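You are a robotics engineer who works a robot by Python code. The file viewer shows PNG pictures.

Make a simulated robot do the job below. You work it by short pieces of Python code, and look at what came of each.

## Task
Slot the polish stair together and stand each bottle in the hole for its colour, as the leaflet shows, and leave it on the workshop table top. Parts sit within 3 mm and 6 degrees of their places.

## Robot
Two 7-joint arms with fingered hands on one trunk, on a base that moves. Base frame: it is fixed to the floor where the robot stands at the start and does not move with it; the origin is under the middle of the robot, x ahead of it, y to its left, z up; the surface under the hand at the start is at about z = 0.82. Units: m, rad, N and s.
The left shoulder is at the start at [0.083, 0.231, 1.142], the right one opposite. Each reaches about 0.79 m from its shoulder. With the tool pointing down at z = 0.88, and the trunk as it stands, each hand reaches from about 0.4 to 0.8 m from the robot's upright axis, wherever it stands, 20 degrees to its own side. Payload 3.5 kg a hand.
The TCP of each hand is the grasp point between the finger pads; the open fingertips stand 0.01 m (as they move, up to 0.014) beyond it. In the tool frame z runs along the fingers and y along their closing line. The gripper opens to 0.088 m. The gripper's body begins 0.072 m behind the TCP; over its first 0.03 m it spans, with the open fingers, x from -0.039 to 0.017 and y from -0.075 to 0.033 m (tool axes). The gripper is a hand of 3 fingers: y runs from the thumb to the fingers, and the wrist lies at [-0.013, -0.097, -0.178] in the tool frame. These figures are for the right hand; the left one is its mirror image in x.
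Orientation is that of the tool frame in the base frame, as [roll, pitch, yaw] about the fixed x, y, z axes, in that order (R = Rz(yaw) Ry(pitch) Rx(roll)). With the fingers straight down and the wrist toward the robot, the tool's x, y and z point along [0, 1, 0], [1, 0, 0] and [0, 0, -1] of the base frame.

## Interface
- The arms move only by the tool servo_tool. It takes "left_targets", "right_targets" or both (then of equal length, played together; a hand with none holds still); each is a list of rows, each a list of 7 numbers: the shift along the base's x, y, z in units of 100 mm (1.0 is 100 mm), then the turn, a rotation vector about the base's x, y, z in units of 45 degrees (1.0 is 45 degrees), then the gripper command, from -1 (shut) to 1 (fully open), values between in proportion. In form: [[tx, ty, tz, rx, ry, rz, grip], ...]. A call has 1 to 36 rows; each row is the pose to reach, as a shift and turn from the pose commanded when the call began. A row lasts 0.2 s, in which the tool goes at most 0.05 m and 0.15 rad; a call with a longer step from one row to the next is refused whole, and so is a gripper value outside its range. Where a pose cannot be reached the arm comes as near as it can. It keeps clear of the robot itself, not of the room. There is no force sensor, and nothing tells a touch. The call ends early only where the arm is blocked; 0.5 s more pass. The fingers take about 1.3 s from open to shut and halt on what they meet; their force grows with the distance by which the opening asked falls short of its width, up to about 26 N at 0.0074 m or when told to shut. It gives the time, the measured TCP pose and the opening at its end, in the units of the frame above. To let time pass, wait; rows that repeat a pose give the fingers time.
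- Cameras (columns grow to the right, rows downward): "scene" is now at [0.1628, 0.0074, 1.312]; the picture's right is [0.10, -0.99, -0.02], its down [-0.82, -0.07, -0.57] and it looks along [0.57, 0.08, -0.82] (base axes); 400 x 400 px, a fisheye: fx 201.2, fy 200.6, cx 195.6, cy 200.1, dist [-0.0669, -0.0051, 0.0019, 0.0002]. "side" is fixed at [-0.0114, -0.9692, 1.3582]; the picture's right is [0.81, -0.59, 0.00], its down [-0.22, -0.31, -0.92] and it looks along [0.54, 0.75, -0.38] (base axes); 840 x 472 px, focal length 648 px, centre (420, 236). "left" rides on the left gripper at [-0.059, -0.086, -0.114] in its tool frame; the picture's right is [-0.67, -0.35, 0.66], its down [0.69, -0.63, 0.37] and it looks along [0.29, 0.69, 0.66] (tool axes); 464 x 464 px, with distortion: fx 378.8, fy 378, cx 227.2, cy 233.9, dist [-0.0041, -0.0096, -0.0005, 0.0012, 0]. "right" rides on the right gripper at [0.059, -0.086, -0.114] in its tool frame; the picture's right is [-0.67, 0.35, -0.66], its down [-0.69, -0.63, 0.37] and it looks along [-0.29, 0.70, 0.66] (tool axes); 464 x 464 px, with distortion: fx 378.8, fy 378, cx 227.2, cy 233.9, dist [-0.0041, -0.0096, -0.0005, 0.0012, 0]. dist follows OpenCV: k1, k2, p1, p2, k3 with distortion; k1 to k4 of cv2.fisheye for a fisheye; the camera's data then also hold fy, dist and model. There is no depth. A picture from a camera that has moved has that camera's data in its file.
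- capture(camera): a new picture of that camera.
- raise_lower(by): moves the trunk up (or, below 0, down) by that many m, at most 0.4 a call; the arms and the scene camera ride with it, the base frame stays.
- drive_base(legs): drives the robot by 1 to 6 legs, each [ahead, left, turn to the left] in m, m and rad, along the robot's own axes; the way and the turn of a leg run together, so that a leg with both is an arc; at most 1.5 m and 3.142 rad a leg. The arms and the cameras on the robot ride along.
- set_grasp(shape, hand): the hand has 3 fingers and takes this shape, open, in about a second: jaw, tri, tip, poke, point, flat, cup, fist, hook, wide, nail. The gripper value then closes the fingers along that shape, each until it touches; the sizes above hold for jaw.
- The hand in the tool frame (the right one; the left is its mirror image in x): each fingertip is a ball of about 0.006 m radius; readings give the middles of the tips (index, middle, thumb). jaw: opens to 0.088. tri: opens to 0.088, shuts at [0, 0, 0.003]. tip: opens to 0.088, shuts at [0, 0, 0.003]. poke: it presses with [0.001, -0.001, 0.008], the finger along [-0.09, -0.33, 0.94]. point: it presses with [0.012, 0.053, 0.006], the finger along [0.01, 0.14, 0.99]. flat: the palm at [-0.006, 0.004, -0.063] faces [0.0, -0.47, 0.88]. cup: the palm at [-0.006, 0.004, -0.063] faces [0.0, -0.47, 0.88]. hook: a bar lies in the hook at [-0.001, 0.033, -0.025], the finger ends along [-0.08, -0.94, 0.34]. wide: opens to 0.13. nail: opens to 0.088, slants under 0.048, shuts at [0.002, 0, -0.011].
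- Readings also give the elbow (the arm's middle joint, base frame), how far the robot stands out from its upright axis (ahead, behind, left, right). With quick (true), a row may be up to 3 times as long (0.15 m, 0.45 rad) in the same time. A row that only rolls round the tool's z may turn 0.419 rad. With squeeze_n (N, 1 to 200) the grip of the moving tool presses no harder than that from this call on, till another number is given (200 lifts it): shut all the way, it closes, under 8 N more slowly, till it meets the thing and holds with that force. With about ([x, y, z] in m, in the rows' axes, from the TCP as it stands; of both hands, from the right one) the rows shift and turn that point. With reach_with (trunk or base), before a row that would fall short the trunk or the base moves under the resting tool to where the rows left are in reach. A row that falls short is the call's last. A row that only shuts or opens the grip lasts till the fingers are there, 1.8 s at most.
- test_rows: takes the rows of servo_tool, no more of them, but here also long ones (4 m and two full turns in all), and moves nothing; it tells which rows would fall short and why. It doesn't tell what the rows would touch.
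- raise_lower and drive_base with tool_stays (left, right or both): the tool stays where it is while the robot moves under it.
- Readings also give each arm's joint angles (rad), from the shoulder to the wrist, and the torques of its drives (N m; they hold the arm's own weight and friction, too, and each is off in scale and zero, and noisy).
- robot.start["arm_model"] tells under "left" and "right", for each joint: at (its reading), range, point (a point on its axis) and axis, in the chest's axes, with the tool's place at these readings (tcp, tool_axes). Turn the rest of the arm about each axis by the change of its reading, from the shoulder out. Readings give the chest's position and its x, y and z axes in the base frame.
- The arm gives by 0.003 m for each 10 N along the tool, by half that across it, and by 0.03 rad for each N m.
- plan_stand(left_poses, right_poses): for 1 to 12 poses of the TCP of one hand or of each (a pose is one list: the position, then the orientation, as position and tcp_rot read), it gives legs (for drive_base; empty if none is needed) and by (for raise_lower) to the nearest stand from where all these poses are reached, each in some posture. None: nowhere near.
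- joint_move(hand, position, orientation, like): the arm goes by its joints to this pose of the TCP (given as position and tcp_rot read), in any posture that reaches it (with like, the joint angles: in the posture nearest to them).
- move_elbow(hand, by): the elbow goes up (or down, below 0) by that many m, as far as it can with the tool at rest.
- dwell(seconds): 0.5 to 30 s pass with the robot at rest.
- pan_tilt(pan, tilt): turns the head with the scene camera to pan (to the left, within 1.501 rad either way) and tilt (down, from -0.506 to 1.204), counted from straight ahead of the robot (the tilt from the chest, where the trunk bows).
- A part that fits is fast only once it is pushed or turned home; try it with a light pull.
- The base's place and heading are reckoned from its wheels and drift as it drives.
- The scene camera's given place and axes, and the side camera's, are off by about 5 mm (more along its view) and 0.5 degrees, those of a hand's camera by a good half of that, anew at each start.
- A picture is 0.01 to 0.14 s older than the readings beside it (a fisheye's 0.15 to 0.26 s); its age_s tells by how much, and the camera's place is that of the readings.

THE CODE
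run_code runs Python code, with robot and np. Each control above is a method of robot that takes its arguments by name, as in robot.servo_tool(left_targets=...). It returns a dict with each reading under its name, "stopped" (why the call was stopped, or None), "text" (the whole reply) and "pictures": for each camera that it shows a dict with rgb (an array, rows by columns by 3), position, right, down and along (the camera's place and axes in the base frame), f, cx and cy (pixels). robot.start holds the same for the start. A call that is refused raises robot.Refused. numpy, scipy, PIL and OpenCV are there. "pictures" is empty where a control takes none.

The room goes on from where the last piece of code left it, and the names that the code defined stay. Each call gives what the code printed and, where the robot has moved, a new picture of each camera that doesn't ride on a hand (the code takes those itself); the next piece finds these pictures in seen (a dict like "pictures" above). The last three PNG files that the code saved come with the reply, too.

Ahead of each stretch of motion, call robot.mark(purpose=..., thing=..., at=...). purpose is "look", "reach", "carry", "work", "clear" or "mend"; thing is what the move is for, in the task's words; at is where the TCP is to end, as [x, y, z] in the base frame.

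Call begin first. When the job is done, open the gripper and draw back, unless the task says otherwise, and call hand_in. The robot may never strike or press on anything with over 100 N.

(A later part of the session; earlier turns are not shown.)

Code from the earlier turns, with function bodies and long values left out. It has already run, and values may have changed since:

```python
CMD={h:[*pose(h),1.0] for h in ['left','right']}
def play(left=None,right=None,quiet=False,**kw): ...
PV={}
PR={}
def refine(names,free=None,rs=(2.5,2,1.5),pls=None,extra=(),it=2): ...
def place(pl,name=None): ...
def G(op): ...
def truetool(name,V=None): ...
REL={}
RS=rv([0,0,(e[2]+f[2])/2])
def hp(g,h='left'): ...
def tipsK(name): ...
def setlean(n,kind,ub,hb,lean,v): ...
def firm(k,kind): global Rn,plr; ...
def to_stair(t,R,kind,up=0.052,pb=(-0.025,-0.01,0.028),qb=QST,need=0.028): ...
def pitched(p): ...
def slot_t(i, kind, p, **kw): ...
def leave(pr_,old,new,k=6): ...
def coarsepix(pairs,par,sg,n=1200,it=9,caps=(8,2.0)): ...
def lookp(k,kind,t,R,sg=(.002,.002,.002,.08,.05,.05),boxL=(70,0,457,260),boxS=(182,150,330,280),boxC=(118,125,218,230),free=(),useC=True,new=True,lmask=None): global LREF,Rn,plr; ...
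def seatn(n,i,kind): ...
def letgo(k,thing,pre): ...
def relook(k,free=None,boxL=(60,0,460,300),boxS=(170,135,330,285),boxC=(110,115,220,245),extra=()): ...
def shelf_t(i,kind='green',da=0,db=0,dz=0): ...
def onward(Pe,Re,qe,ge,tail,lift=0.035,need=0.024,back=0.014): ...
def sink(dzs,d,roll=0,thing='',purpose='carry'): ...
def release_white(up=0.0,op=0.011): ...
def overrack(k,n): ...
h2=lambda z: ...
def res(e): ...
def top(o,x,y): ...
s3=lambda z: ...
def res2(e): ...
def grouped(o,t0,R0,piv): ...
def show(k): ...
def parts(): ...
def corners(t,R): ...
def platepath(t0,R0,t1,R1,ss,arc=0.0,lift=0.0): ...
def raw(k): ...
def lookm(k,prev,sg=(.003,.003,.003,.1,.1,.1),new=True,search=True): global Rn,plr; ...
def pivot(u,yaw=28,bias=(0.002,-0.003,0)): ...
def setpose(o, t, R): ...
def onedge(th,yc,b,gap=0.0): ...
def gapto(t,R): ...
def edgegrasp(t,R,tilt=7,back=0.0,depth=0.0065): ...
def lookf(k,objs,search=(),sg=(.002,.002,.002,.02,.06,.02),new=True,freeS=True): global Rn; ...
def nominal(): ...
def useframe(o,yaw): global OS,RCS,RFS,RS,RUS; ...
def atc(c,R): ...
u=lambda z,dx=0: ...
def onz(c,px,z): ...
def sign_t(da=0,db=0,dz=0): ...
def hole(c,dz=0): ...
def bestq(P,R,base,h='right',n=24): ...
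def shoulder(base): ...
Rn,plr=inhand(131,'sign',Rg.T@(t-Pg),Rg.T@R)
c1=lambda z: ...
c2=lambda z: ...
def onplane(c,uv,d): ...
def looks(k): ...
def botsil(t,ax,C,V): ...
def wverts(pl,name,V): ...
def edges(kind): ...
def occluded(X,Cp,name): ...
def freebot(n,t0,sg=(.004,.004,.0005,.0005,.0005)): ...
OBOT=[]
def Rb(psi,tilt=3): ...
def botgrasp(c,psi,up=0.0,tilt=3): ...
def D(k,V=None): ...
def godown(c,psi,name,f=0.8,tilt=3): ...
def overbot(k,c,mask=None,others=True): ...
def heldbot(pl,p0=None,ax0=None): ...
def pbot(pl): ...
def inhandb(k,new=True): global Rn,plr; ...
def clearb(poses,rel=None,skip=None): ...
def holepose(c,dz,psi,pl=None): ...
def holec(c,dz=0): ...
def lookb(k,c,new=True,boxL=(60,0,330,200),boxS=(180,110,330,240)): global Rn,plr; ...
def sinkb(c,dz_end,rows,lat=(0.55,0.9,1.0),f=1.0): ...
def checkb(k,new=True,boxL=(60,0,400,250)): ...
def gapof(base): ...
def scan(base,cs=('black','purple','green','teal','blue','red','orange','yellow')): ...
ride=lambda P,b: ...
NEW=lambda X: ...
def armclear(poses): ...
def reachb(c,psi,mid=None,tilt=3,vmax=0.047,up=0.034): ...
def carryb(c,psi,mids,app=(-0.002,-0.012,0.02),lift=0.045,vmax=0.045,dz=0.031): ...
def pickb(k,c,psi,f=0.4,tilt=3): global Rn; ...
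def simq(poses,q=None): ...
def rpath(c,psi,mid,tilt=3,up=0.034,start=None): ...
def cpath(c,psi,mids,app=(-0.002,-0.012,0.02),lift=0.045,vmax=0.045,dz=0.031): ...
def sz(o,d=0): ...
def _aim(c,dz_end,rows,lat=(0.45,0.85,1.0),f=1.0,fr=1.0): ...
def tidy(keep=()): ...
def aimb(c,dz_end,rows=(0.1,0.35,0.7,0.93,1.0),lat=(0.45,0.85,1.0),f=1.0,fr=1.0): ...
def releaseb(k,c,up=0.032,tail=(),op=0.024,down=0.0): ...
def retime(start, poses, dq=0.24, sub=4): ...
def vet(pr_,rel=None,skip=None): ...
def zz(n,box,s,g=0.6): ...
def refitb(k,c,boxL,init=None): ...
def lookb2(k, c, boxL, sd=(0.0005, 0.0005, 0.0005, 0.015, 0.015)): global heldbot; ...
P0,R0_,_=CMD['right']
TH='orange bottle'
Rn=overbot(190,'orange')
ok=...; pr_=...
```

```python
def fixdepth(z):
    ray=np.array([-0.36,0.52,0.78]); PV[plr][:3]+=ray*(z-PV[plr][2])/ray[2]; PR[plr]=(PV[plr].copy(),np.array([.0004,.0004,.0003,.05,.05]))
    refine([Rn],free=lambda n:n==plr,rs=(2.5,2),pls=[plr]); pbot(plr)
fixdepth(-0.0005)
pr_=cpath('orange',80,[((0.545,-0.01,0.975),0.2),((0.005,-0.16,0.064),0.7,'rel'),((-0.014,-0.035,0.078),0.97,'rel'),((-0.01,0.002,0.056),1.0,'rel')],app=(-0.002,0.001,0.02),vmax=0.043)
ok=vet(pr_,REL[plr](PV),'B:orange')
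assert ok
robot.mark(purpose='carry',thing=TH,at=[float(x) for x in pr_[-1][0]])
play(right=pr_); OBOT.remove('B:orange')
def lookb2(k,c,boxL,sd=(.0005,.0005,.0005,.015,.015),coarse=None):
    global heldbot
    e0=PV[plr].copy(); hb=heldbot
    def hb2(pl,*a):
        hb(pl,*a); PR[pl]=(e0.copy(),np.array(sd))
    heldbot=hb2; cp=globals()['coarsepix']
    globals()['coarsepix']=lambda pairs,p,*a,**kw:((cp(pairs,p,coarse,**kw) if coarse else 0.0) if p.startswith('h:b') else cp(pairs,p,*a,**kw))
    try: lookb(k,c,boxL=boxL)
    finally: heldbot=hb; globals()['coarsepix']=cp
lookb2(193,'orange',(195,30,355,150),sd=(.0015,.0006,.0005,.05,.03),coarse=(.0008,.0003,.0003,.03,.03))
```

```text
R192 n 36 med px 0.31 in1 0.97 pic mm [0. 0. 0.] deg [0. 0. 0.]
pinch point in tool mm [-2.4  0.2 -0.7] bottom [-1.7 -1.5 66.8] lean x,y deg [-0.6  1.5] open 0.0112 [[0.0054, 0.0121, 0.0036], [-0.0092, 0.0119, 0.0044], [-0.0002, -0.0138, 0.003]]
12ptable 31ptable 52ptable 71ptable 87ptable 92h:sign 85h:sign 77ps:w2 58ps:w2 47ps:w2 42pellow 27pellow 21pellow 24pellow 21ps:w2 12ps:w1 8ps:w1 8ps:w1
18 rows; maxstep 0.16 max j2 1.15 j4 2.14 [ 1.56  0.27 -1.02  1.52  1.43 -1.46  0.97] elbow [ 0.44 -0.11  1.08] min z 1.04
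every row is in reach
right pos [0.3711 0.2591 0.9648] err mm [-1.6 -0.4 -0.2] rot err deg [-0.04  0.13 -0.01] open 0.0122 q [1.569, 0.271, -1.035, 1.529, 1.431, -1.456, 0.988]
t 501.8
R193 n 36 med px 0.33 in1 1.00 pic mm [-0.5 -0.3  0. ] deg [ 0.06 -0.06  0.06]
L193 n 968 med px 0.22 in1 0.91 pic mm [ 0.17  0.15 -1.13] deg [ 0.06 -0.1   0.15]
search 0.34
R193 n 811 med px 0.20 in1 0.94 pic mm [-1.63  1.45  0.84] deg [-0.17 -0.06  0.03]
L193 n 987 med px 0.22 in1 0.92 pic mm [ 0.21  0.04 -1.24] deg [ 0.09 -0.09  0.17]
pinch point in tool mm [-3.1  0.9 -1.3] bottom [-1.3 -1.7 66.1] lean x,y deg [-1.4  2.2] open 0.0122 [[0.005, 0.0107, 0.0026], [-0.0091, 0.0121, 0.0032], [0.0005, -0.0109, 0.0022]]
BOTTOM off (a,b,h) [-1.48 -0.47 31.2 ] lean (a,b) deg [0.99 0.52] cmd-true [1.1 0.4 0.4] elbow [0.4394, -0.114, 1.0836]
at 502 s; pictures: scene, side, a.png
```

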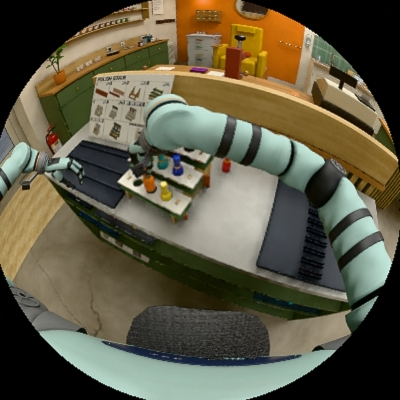

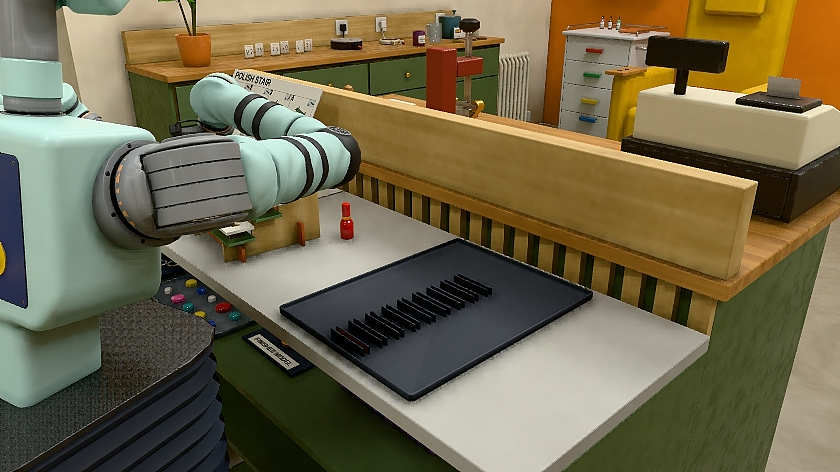

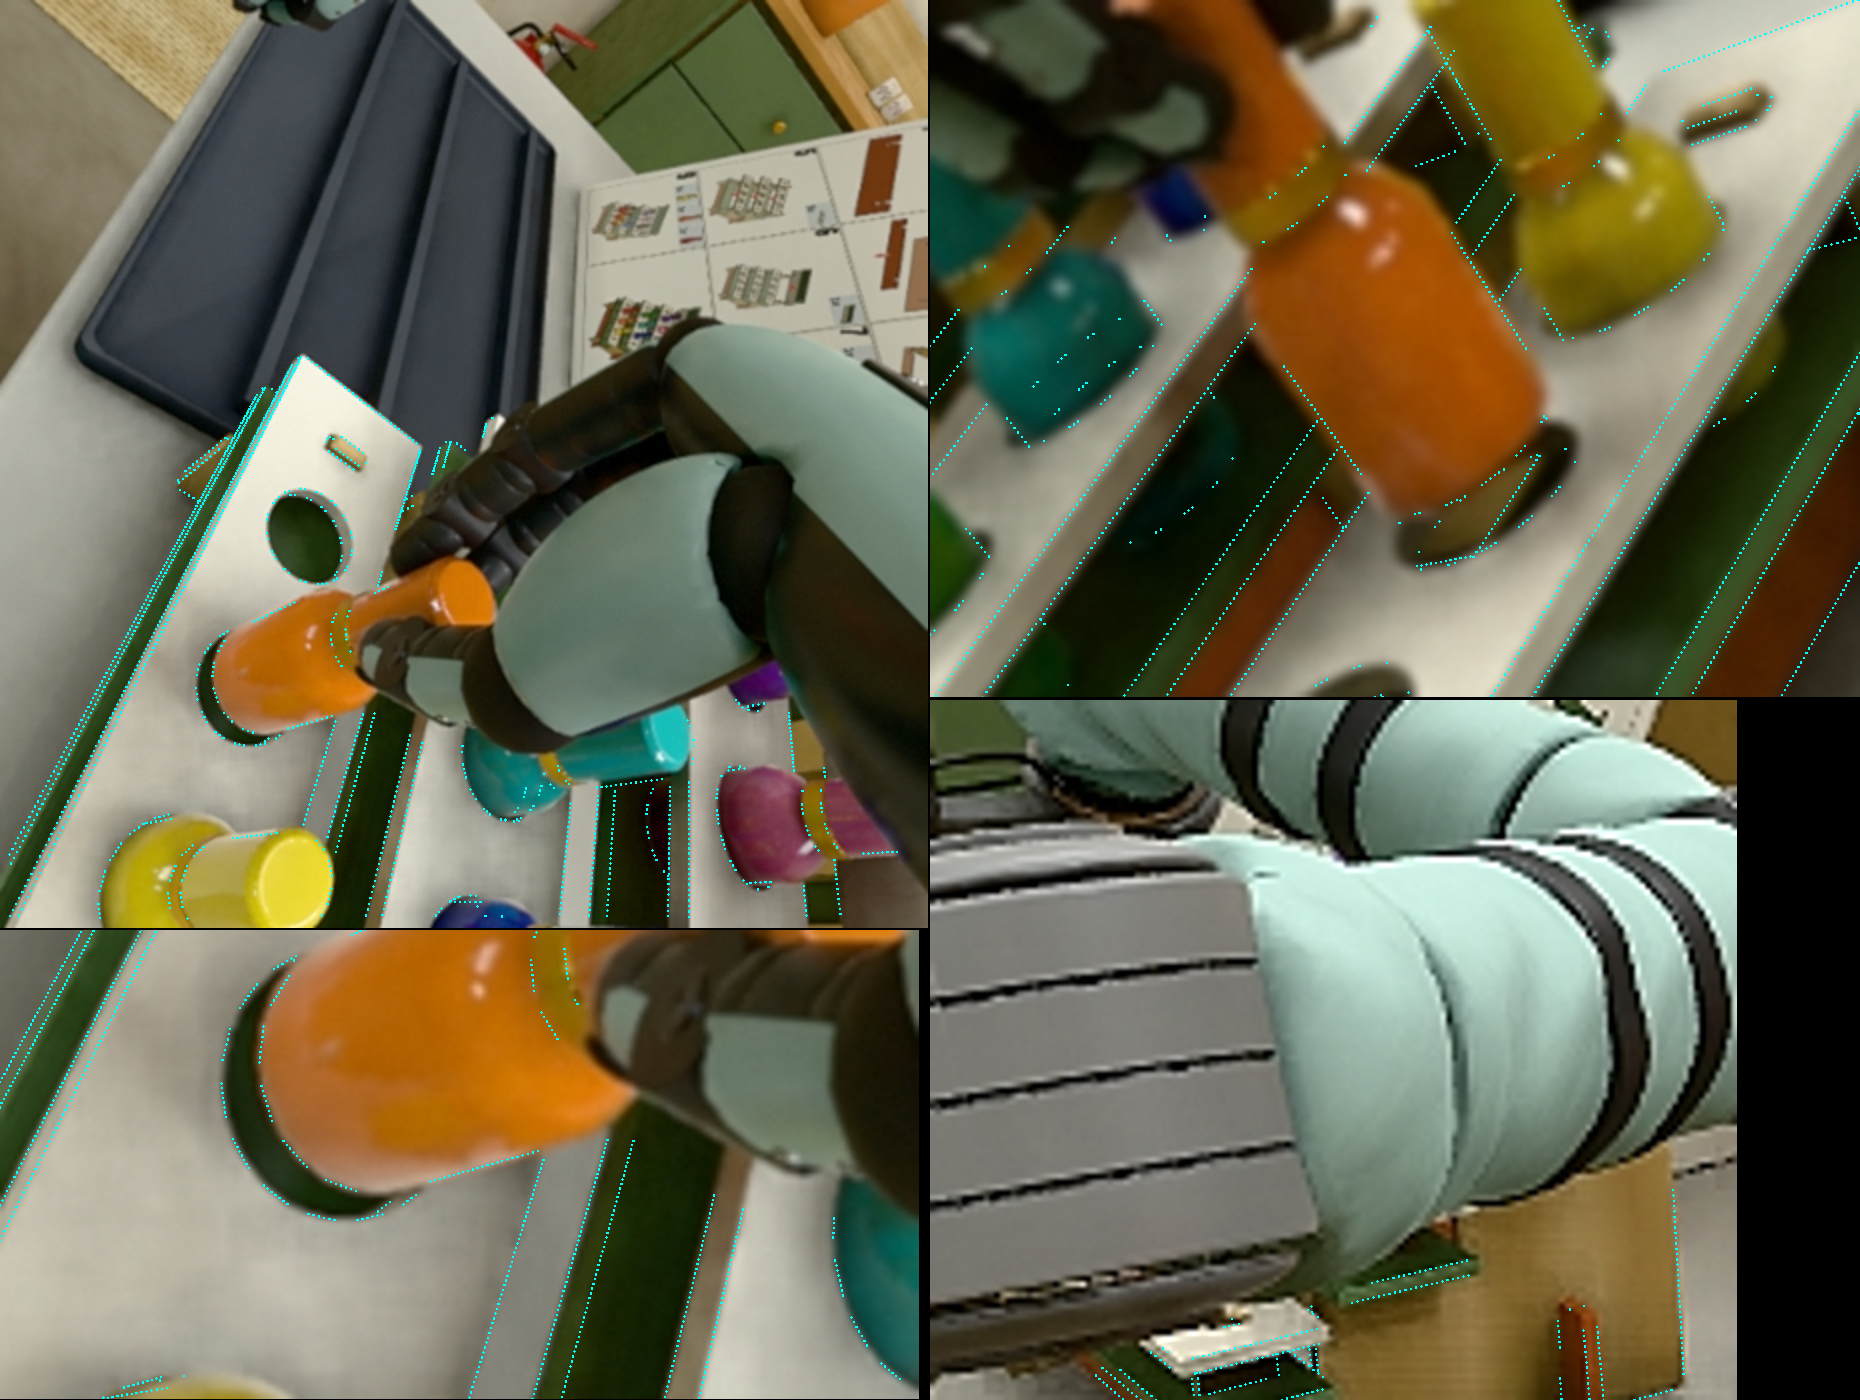

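```python
aimb('orange',0.0205,rows=(0.1,0.35,0.75,1.0),f=0.65,fr=0.7)
lookb2(194,'orange',(195,30,355,150))
```

```text
tcp shift [  0.2  -0.1 -10.7]
7ps:w1 5ps:w1 1ps:w1 0ps:w1 0ps:w1
right pos [0.3711 0.2582 0.9532] err mm [-1.7 -1.1 -1.1] rot err deg [ 0.   -0.08 -0.  ] open 0.0133 q [1.546, 0.271, -1.051, 1.546, 1.386, -1.44, 0.993]
t 502.9
R194 n 35 med px 0.40 in1 0.89 pic mm [-0.5 -0.3  0. ] deg [ 0.06 -0.06  0.06]
L194 n 935 med px 0.21 in1 0.92 pic mm [ 0.28 -0.06 -1.24] deg [ 0.1  -0.1   0.18]
search 0.27
R194 n 797 med px 0.23 in1 0.93 pic mm [-1.03  0.95 -0.35] deg [-0.15 -0.12 -0.04]
L194 n 952 med px 0.21 in1 0.93 pic mm [ 0.29 -0.08 -1.25] deg [ 0.11 -0.1   0.18]
pinch point in tool mm [-3.1  0.9 -1.4] bottom [-1.3 -1.1 66.1] lean x,y deg [-1.6  1.8] open 0.0133 [[0.005, 0.0114, 0.0019], [-0.0091, 0.0121, 0.0032], [-0.0006, -0.0116, 0.0026]]
BOTTOM off (a,b,h) [-0.44 -0.77 20.  ] lean (a,b) deg [ 0.16 -0.33] cmd-true [1.2 1.6 1. ] elbow [0.4374, -0.1192, 1.0768]
at 503 s; pictures: scene, side, a.png
```

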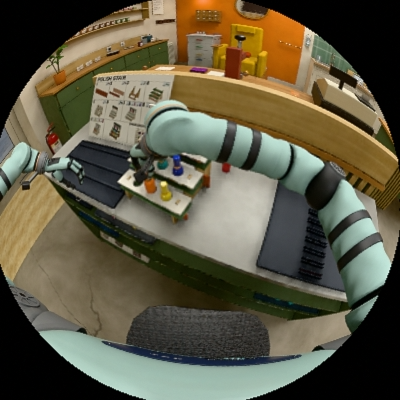

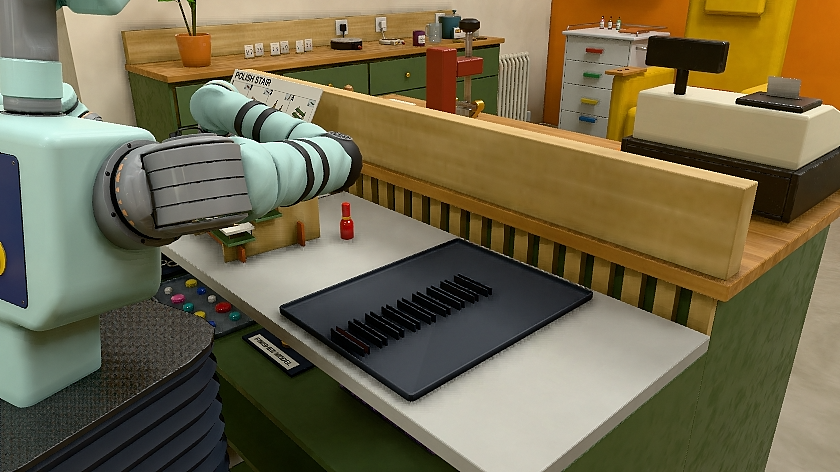

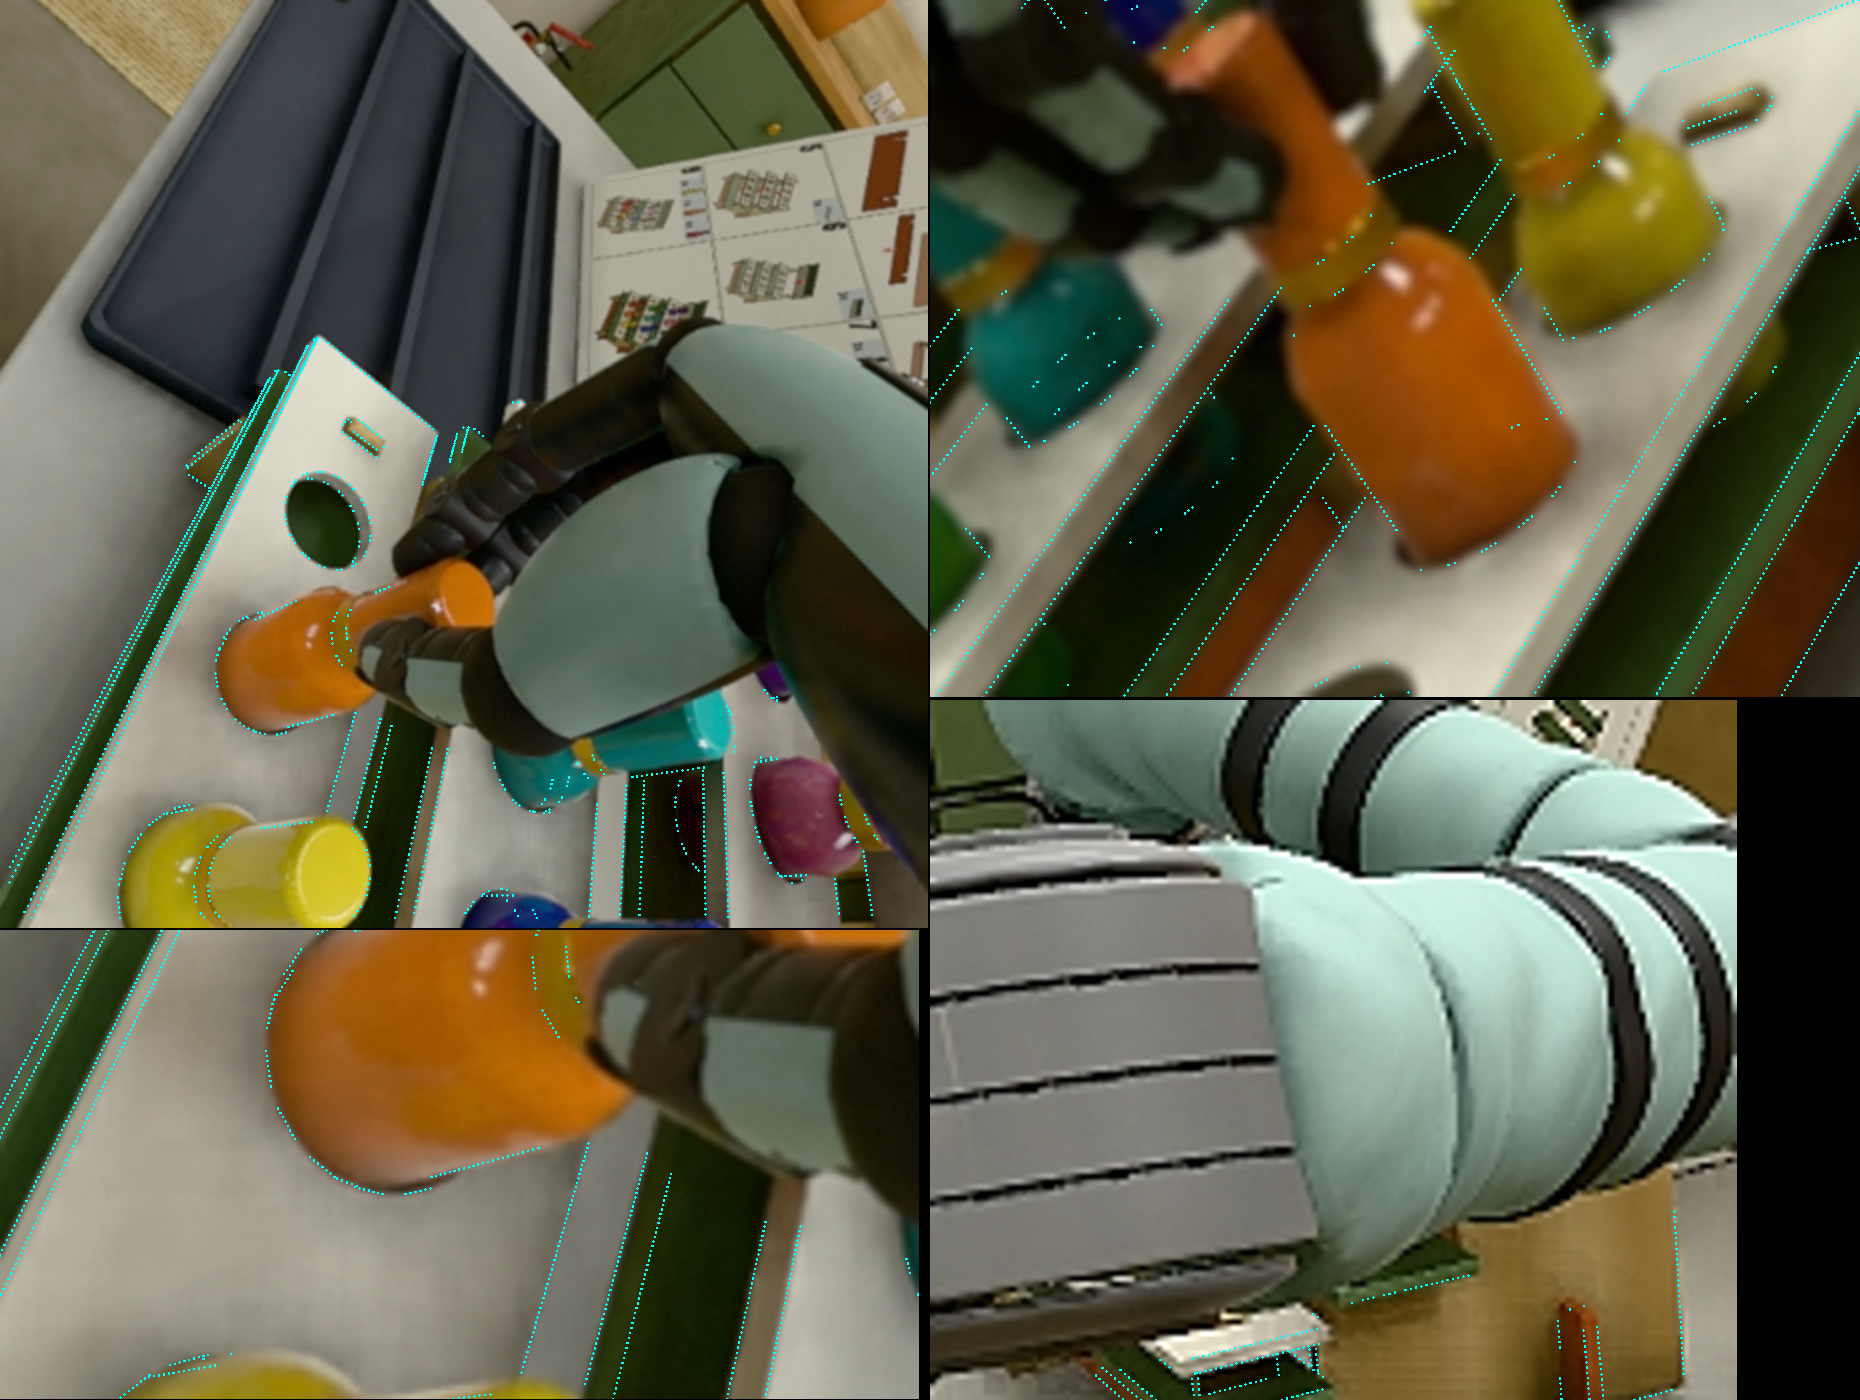

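```python
sinkb('orange',0.0,(0.1,0.38,0.7,0.92,1.0),lat=(0.9,1.0),f=0.5)
lookb2(195,'orange',(195,30,355,150))
```

```text
right pos [0.3715 0.2595 0.9339] err mm [-1.5 -0.3 -0.4] rot err deg [ 0.   -0.08 -0.  ] open 0.0136 q [1.51, 0.262, -1.07, 1.536, 1.342, -1.407, 0.974]
t 504.4
R195 n 23 med px 0.57 in1 0.74 pic mm [-0.5 -0.3  0. ] deg [ 0.06 -0.06  0.06]
L195 n 886 med px 0.23 in1 0.92 pic mm [ 0.23 -0.   -1.13] deg [ 0.11 -0.09  0.18]
search 0.28
R195 n 810 med px 0.23 in1 0.92 pic mm [-0.68  1.5  -0.  ] deg [-0.22 -0.03 -0.09]
L195 n 884 med px 0.22 in1 0.93 pic mm [ 0.15  0.08 -1.12] deg [ 0.1  -0.1   0.17]
pinch point in tool mm [-3.   0.9 -1.4] bottom [-0.2 -1.4 66. ] lean x,y deg [-2.4  1.9] open 0.0136 [[0.0051, 0.011, 0.0013], [-0.0091, 0.0121, 0.0032], [0.0004, -0.0118, 0.002]]
BOTTOM off (a,b,h) [-0.3  -0.08  0.58] lean (a,b) deg [ 1.08 -0.3 ] cmd-true [0.1 1.2 0.4] elbow [0.4368, -0.1173, 1.0611]
at 504 s; pictures: scene, side, a.png
```

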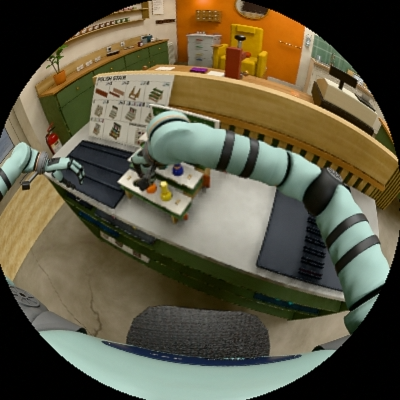

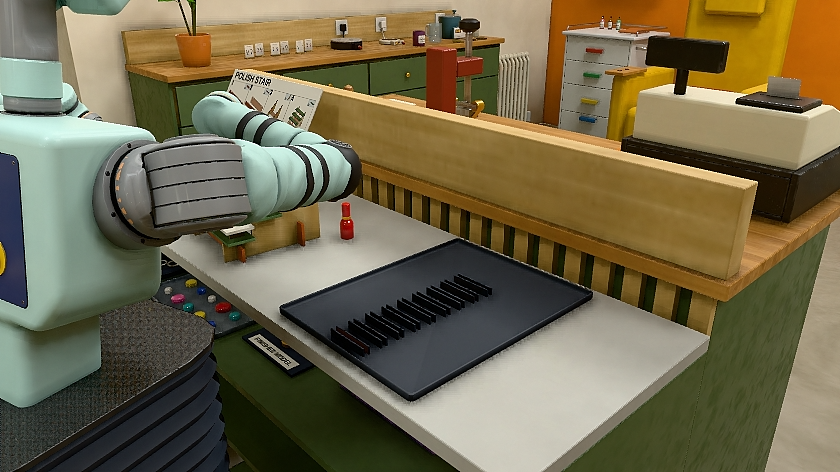

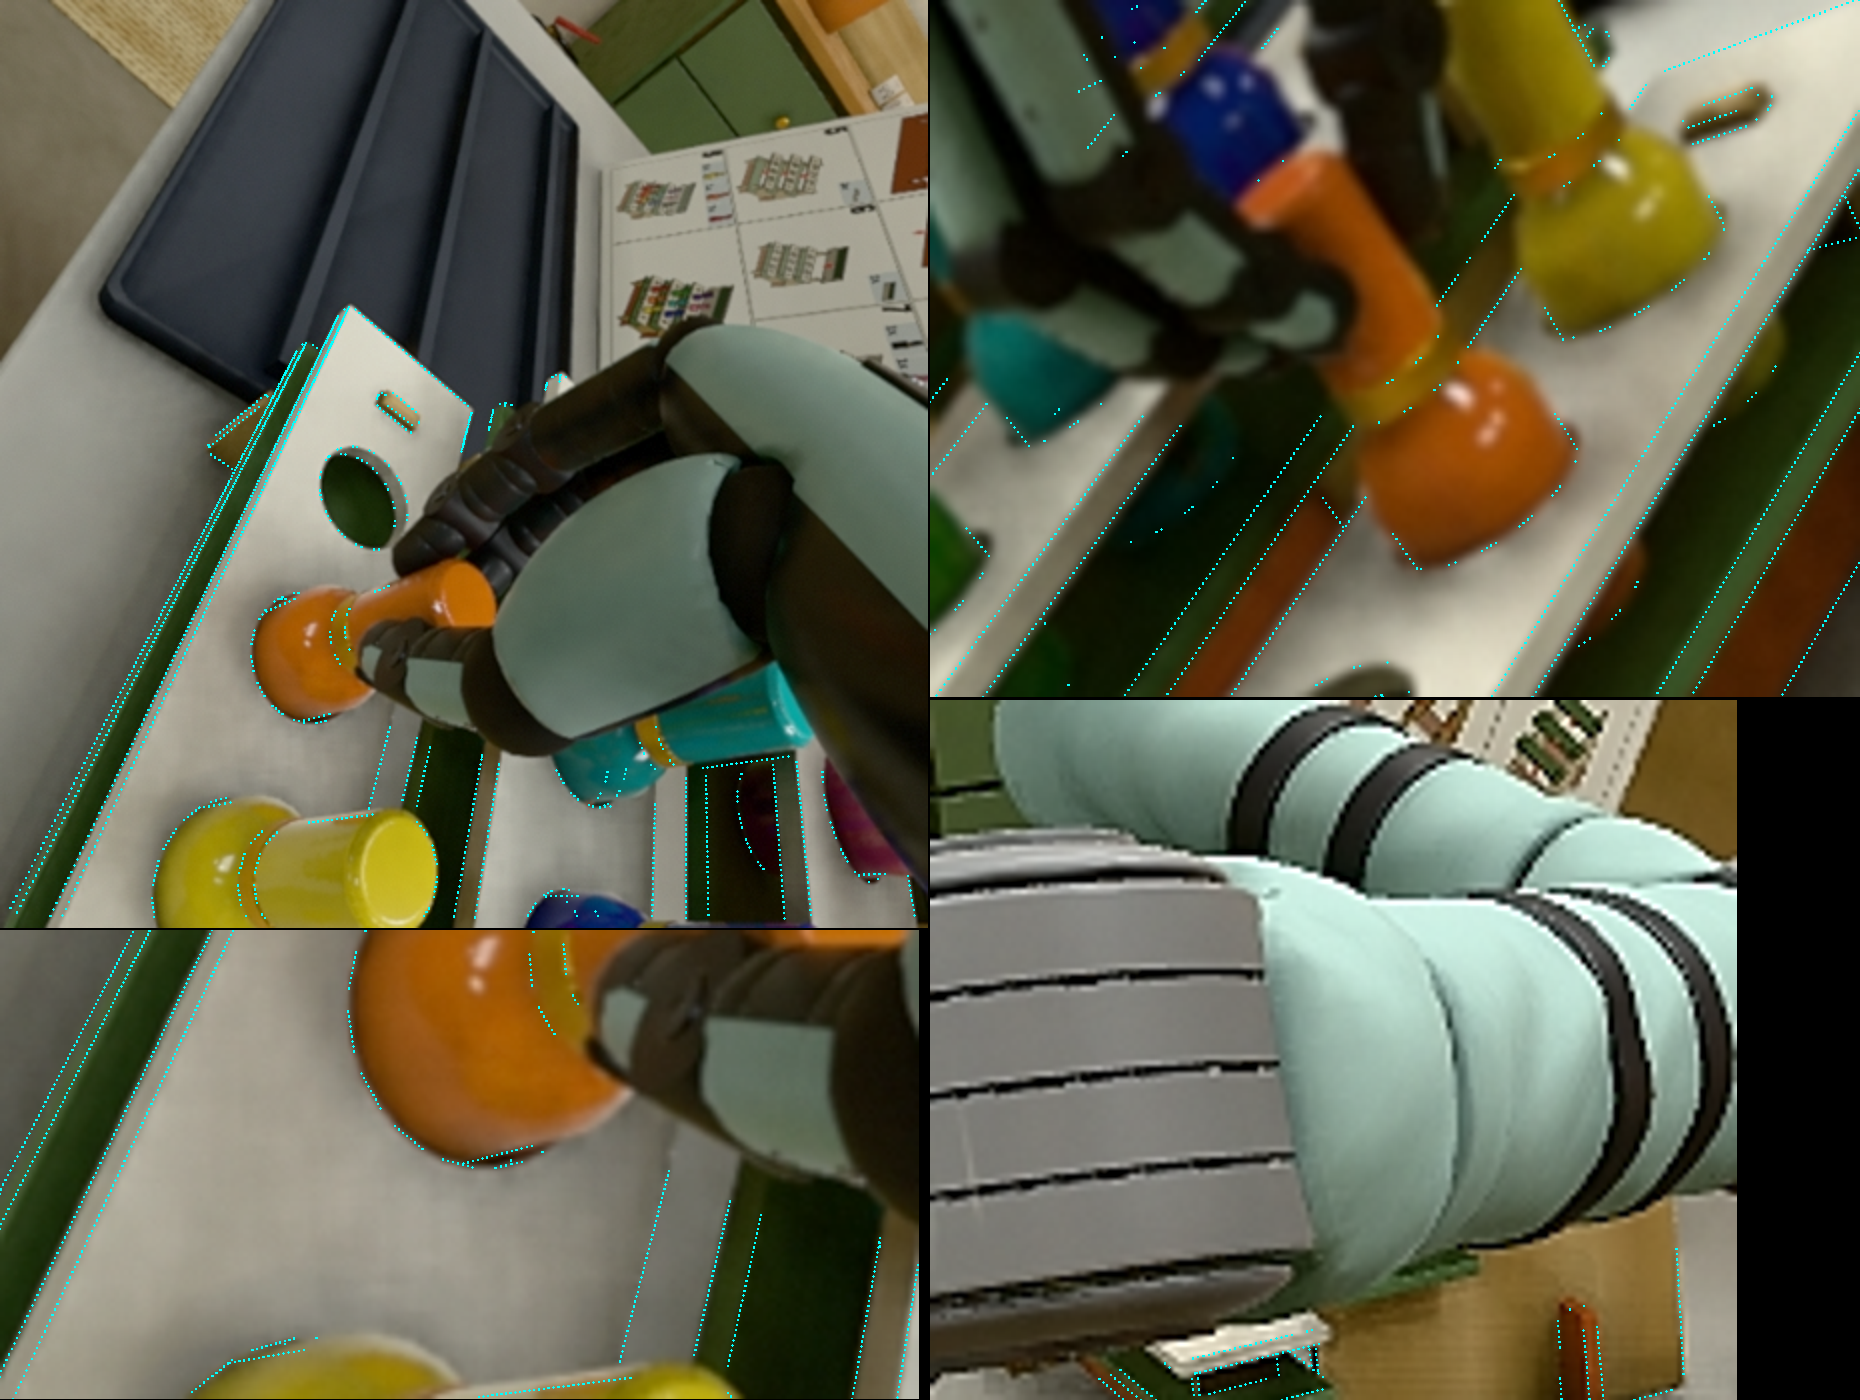

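```python
P0,R0_,_=CMD['right']
releaseb(196,'orange',tail=[(P0+RS@[-0.004,-0.014,0.048],R0_,G(0.024),0.025)])
TH='red bottle'
for psi in (55,65,75,85):
    Pg,Rg=botgrasp('red',psi); print(psi,end=' '); clearb([(Pg+[0,0,z],Rg,G(0.034)) for z in (0,0.034,0.06)],skip='B:red')
pr_,ok=reachb('red',72,[((0.385,0.12,0.99),0.15),((0.46,0.055,0.985),0.5),((0.57,0.075,0.975),0.95)]); ok=vet(pr_)
```

```text
15hellow 17hs:w2 18hellow 20hellow 23hellow 29hellow 32hellow
right pos [0.3679 0.2444 0.9819] err mm [-1.4 -1.3 -0.4] rot err deg [ 0.05 -0.14 -0.  ] open 0.0228 q [1.587, 0.323, -1.025, 1.618, 1.461, -1.497, 1.044]
t 507.0
R196 n 716 med px 0.18 in1 0.95 pic mm [-0.97  1.54 -0.16] deg [ 0.01 -0.15 -0.01]
L196 n 923 med px 0.20 in1 0.93 pic mm [ 0.14 -0.15 -1.33] deg [ 0.1  -0.12  0.17]
R196 n 835 med px 0.19 in1 0.95 pic mm [-1.1   1.6  -0.15] deg [-0.   -0.18  0.01]
L196 n 1051 med px 0.20 in1 0.94 pic mm [ 0.17 -0.16 -1.35] deg [ 0.11 -0.11  0.18]
I:pink [-0.7 -0.1  0.4] [0.3 0. ]
I:black [ 1.   1.5 -0.5] [ 0.6 -0.2]
I:purple [ 0.9  0.4 -0.2] [0.2 0.1]
I:blue [ 0.9  0.8 -0. ] [ 0.2 -0.3]
I:teal [-1.  -0.4  0. ] [-0.2  0.2]
I:green [0.4 0.8 0.2] [0.3 0.1]
I:yellow [-1.   0.1  0.2] [-0.1  0.5]
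I:orange [-0.3  0.6 -0.2] [ 0.5 -0.1]
55 31h:sign 31h:sign 31h:sign
65 33hs:cR 33hs:cR 37h:sign
75 29hs:cR 29hs:cR 36hs:cR
85 24hs:cR 24hs:cR 29hs:cR
31hellow 33hellow 42h:blue 55hs:w3 54hs:w3 57h:sign 39h:sign 25h:sign 29h:sign 34hs:cR 26hB:red 20hB:red 20hB:red
every row is in reach 13
    [1.57, 0.37, -1.02, 1.67, 1.47, -1.5, 1.05] [0.45, -0.14, 1.09] 0.0
    [1.42, 0.76, -0.93, 2.08, 1.57, -1.53, 1.09] [0.48, -0.26, 1.09] 0.0
    [1.28, 0.9, -0.81, 1.87, 1.64, -1.41, 0.71] [0.48, -0.32, 1.08] 0.0
    [1.35, 0.64, -0.83, 1.35, 1.58, -1.31, 0.42] [0.48, -0.24, 1.06] 0.0
    [1.33, 0.6, -0.84, 1.3, 1.54, -1.26, 0.37] [0.47, -0.23, 1.05] 0.0
    [1.33, 0.6, -0.84, 1.3, 1.54, -1.26, 0.37] [0.47, -0.23, 1.05] 0.0
31hellow 33hellow 42h:blue 55hs:w3 54hs:w3 57h:sign 39h:sign 25h:sign 29h:sign 34hs:cR 26hB:red 20hB:red 20hB:red
13 rows; maxstep 0.19 max j2 0.92 j4 2.09 [ 1.33  0.6  -0.84  1.3   1.54 -1.26  0.37] elbow [ 0.47 -0.23  1.05] min z 1.05
every row is in reach
at 507 s; pictures: scene, side, a.png
```

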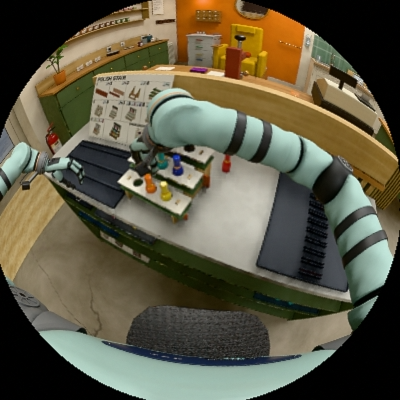

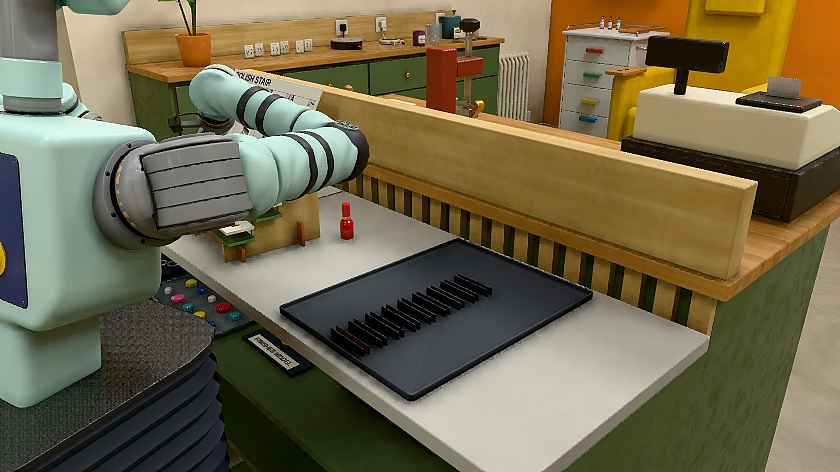

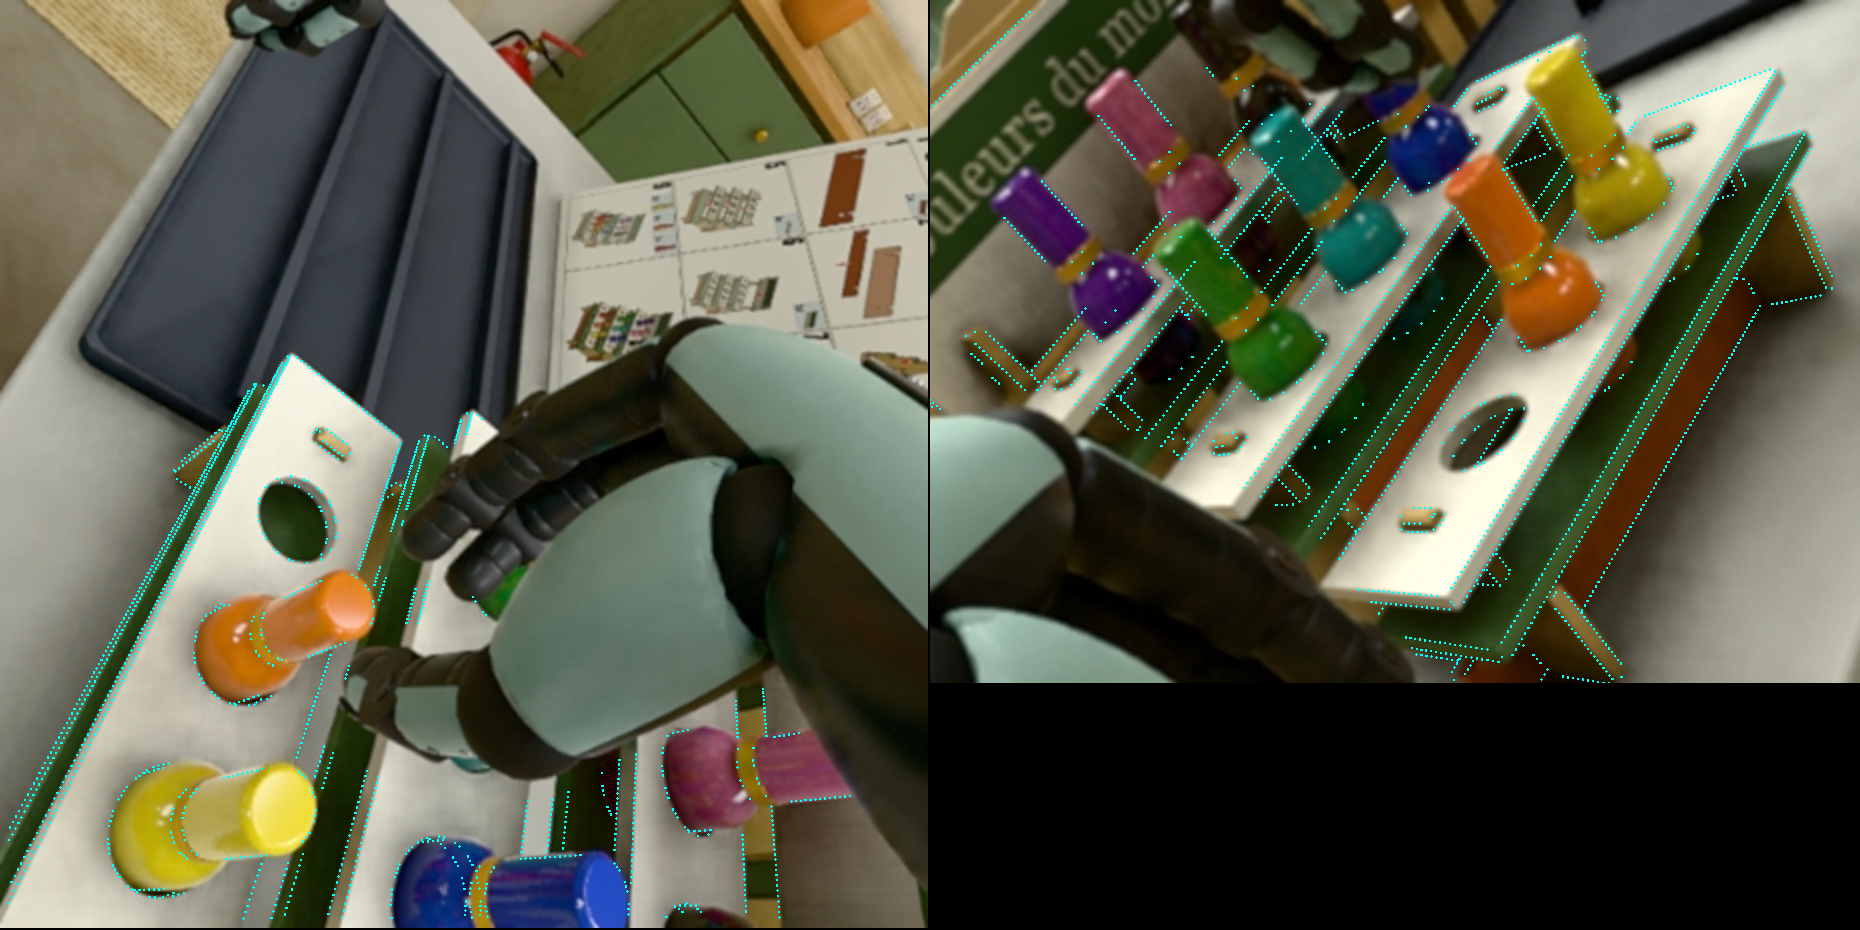

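```python
pr_,ok=reachb('red',68,[((0.385,0.12,0.99),0.15),((0.465,0.05,0.985),0.5),((0.582,0.07,0.975),0.95)]); ok=vet(pr_)
assert ok
robot.mark(purpose='reach',thing=TH,at=[float(x) for x in botgrasp('red',68)[0]])
play(right=pr_)
Rn=overbot(197,'red')
```

```text
31hellow 33hellow 40h:blue 55hs:w2 53hs:w3 61hs:w3 53h:sign 38h:sign 37h:sign 37h:sign 38hs:cR 26hB:red 20hB:red 20hB:red
every row is in reach 14
    [1.57, 0.36, -1.02, 1.67, 1.47, -1.5, 1.05] [0.45, -0.14, 1.09] 0.0
    [1.43, 0.73, -0.95, 2.07, 1.56, -1.55, 1.13] [0.48, -0.25, 1.09] 0.0
    [1.28, 0.94, -0.82, 1.97, 1.62, -1.43, 0.83] [0.48, -0.32, 1.08] 0.0
    [1.34, 0.72, -0.83, 1.48, 1.57, -1.34, 0.56] [0.48, -0.26, 1.07] 0.0
    [1.33, 0.6, -0.86, 1.33, 1.48, -1.26, 0.48] [0.47, -0.23, 1.05] 0.0
    [1.33, 0.6, -0.86, 1.33, 1.48, -1.26, 0.48] [0.47, -0.23, 1.05] 0.0
31hellow 33hellow 40h:blue 55hs:w2 53hs:w3 61hs:w3 53h:sign 38h:sign 37h:sign 37h:sign 38hs:cR 26hB:red 20hB:red 20hB:red
14 rows; maxstep 0.17 max j2 0.94 j4 2.11 [ 1.33  0.6  -0.86  1.33  1.48 -1.26  0.48] elbow [ 0.47 -0.23  1.05] min z 1.05
every row is in reach
right pos [0.599  0.1407 0.9208] err mm [-1.8 -0.1 -2. ] rot err deg [-0.22  0.03  0.42] open 0.0327 q [1.332, 0.602, -0.855, 1.339, 1.478, -1.274, 0.494]
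t 510.0
R197 n 474 med px 0.38 in1 0.87 pic mm [-0.81  1.07  0.44] deg [ 0.14 -0.05  0.  ]
R197 n 472 med px 0.38 in1 0.90 pic mm [-0.83  1.03  0.11] deg [ 0.24 -0.02 -0.14]
bottle in tool [-1.6 -1.4 32.7] cmd-true [ 0.2 -0.2  1.4] moved [-0.3 -0.4 -0.1] [[0.0054, 0.0211, 0.0036], [-0.0106, 0.0235, 0.0039], [0.0003, -0.0243, 0.0019]] elbow [0.4739, -0.2304, 1.05]
at 510 s; pictures: scene, side, a.png
```

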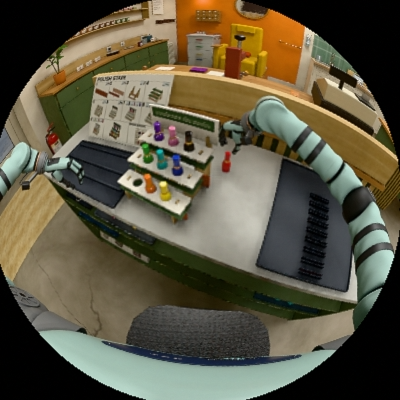

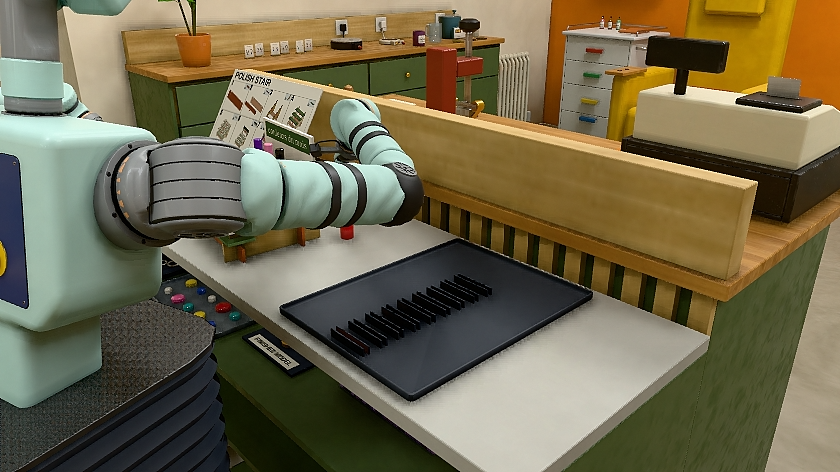

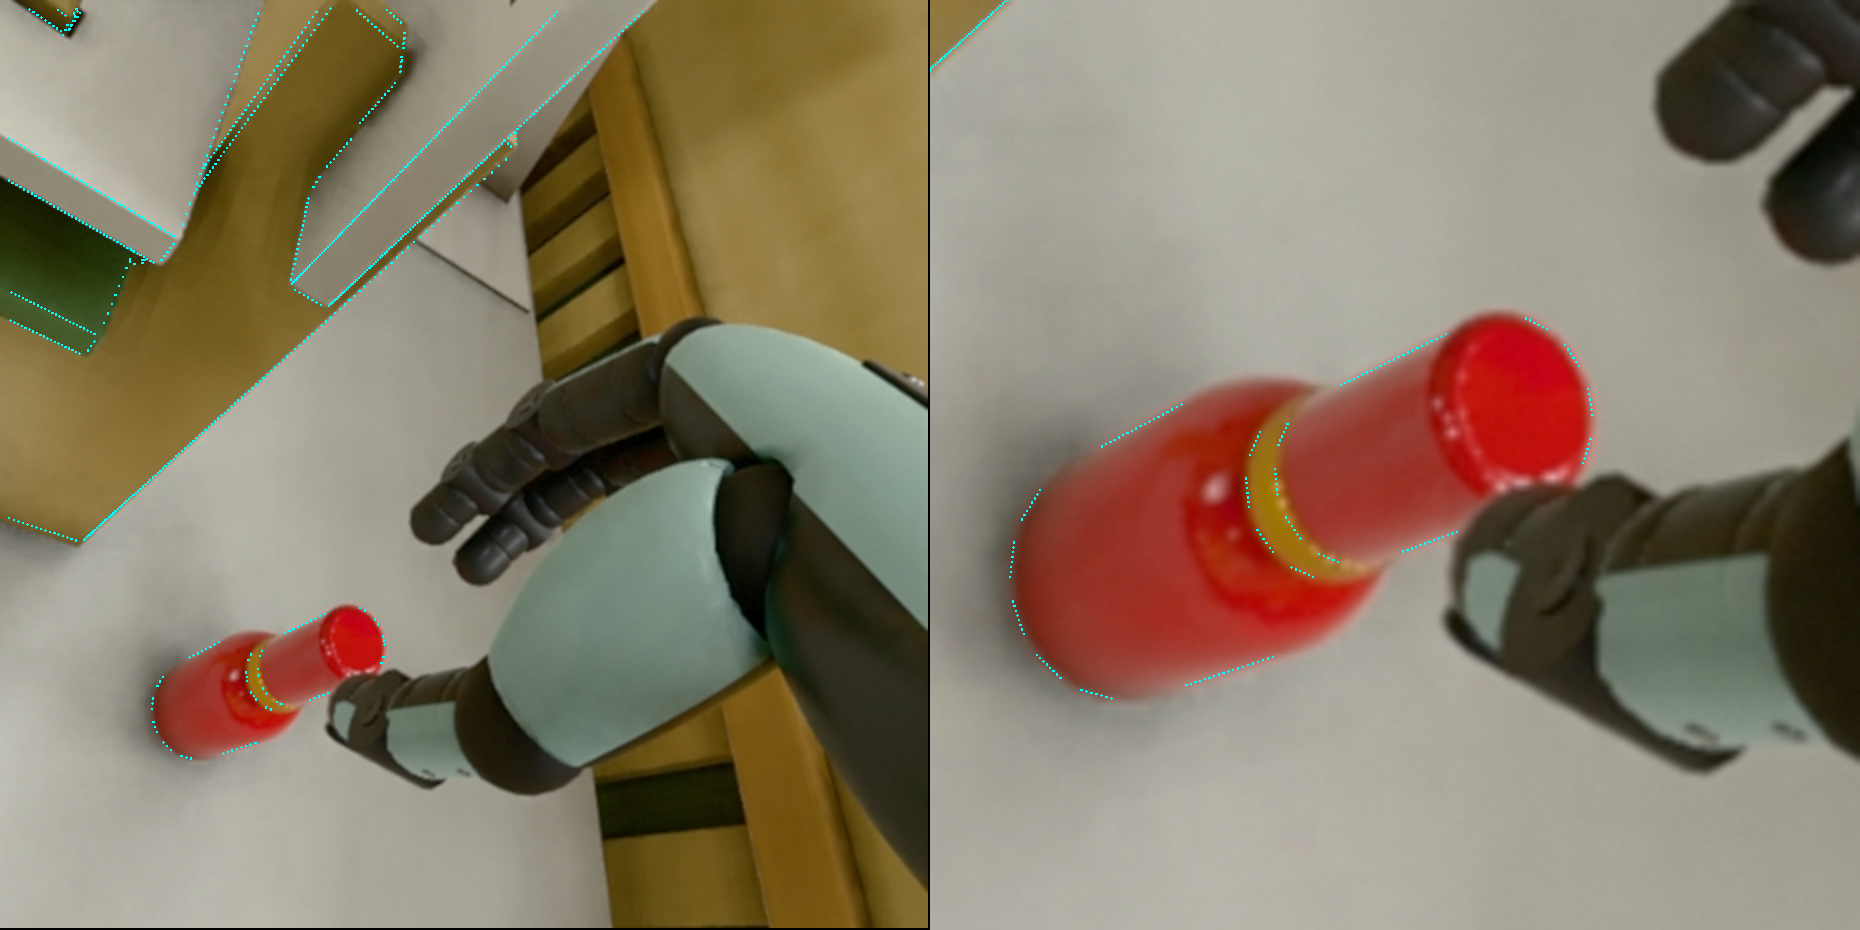

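```python
if pickb(198,'red',68,f=0.5):
    Pt,Rt=truetool('R198'); zst=((place('B:red')[0]+[0,0,0.0675]-Pt)@Rt)[2]; fixdepth(zst)
    print(holec('red'))
    pr_=cpath('red',80,[((0.575,0.07,0.975),0.15),((0.46,0.06,1.015),0.45),((0.0,-0.18,0.074),0.7,'rel'),((-0.014,-0.035,0.078),0.97,'rel'),((-0.01,0.002,0.056),1.0,'rel')],app=(-0.002,0.001,0.02),vmax=0.043)
    ok=vet(pr_,REL[plr](PV),'B:red')
    XL=CMD['left'][0]+hp(CMD['left'][2],'left')@CMD['left'][1].T
    print('to left hand',min(np.linalg.norm((p+hp(G(0.013),'right')@r.T)[:,None]-XL[None],axis=2).min() for p,r,_ in pr_).round(3))
```

```text
right pos [0.5998 0.1391 0.888 ] err mm [-0.8 -1.2 -1.3] rot err deg [-0.18  0.13  0.42] open 0.0327 q [1.276, 0.585, -0.866, 1.323, 1.421, -1.211, 0.456]
t 511.2
R198 n 371 med px 0.26 in1 0.87 pic mm [ 0.6   0.35 -0.61] deg [ 0.04 -0.05 -0.28]
R198 n 365 med px 0.25 in1 0.89 pic mm [ 0.59  0.35 -0.62] deg [ 0.05 -0.05 -0.29]
bottle in tool [-1.   2.6  0.2] cmd-true [0.2 1.7 0.7] moved [-0.3 -0.3 -0.3] [[0.0054, 0.0211, 0.0036], [-0.0106, 0.0235, 0.0039], [0.0003, -0.0243, 0.0019]] elbow [0.4691, -0.2343, 1.0319]
right pos [0.5999 0.1391 0.8885] err mm [-0.7 -1.2 -0.8] rot err deg [-0.22  0.03  0.42] open 0.011 q [1.278, 0.585, -0.866, 1.323, 1.422, -1.211, 0.456]
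t 513.1
coarse 0.14
R199 n 46 med px 0.22 in1 0.98 pic mm [0. 0. 0.] deg [0. 0. 0.]
pinch point in tool mm [-1.9 -0.6  0.6] bottom [-0.9 -1.1 68.1] lean x,y deg [-0.8  0.4] open 0.011 [[0.0046, 0.0098, 0.0042], [-0.0097, 0.01, 0.0029], [-0.0001, -0.0147, 0.0026]]
sd [0.0002 0.0003 0.0004 0.0035 0.0025]
R199 n 46 med px 0.22 in1 0.96 pic mm [0. 0. 0.] deg [0. 0. 0.]
pinch point in tool mm [-1.8 -0.9  0.3] bottom [-0.9 -1.2 67.8] lean x,y deg [-0.8  0.3] open 0.011 [[0.0046, 0.0098, 0.0042], [-0.0097, 0.01, 0.0029], [-0.0001, -0.0147, 0.0026]]
[0.374  0.3092 0.8672]
7ptable 27ptable 34hs:cR 34h:sign 35h:sign 41h:sign 55h:sign 65ps:w3 53ps:w2 46ps:w2 40pellow 29pellow 30prange 22prange 24prange 21ps:w2 12ps:w1 8ps:w1 8ps:w1
19 rows; maxstep 0.20 max j2 0.92 j4 2.06 [ 1.66  0.11 -1.03  1.2   1.45 -1.38  0.83] elbow [ 0.4  -0.07  1.1 ] min z 1.04
every row is in reach
to left hand 0.123
at 513 s; pictures: scene, side, a.png
```

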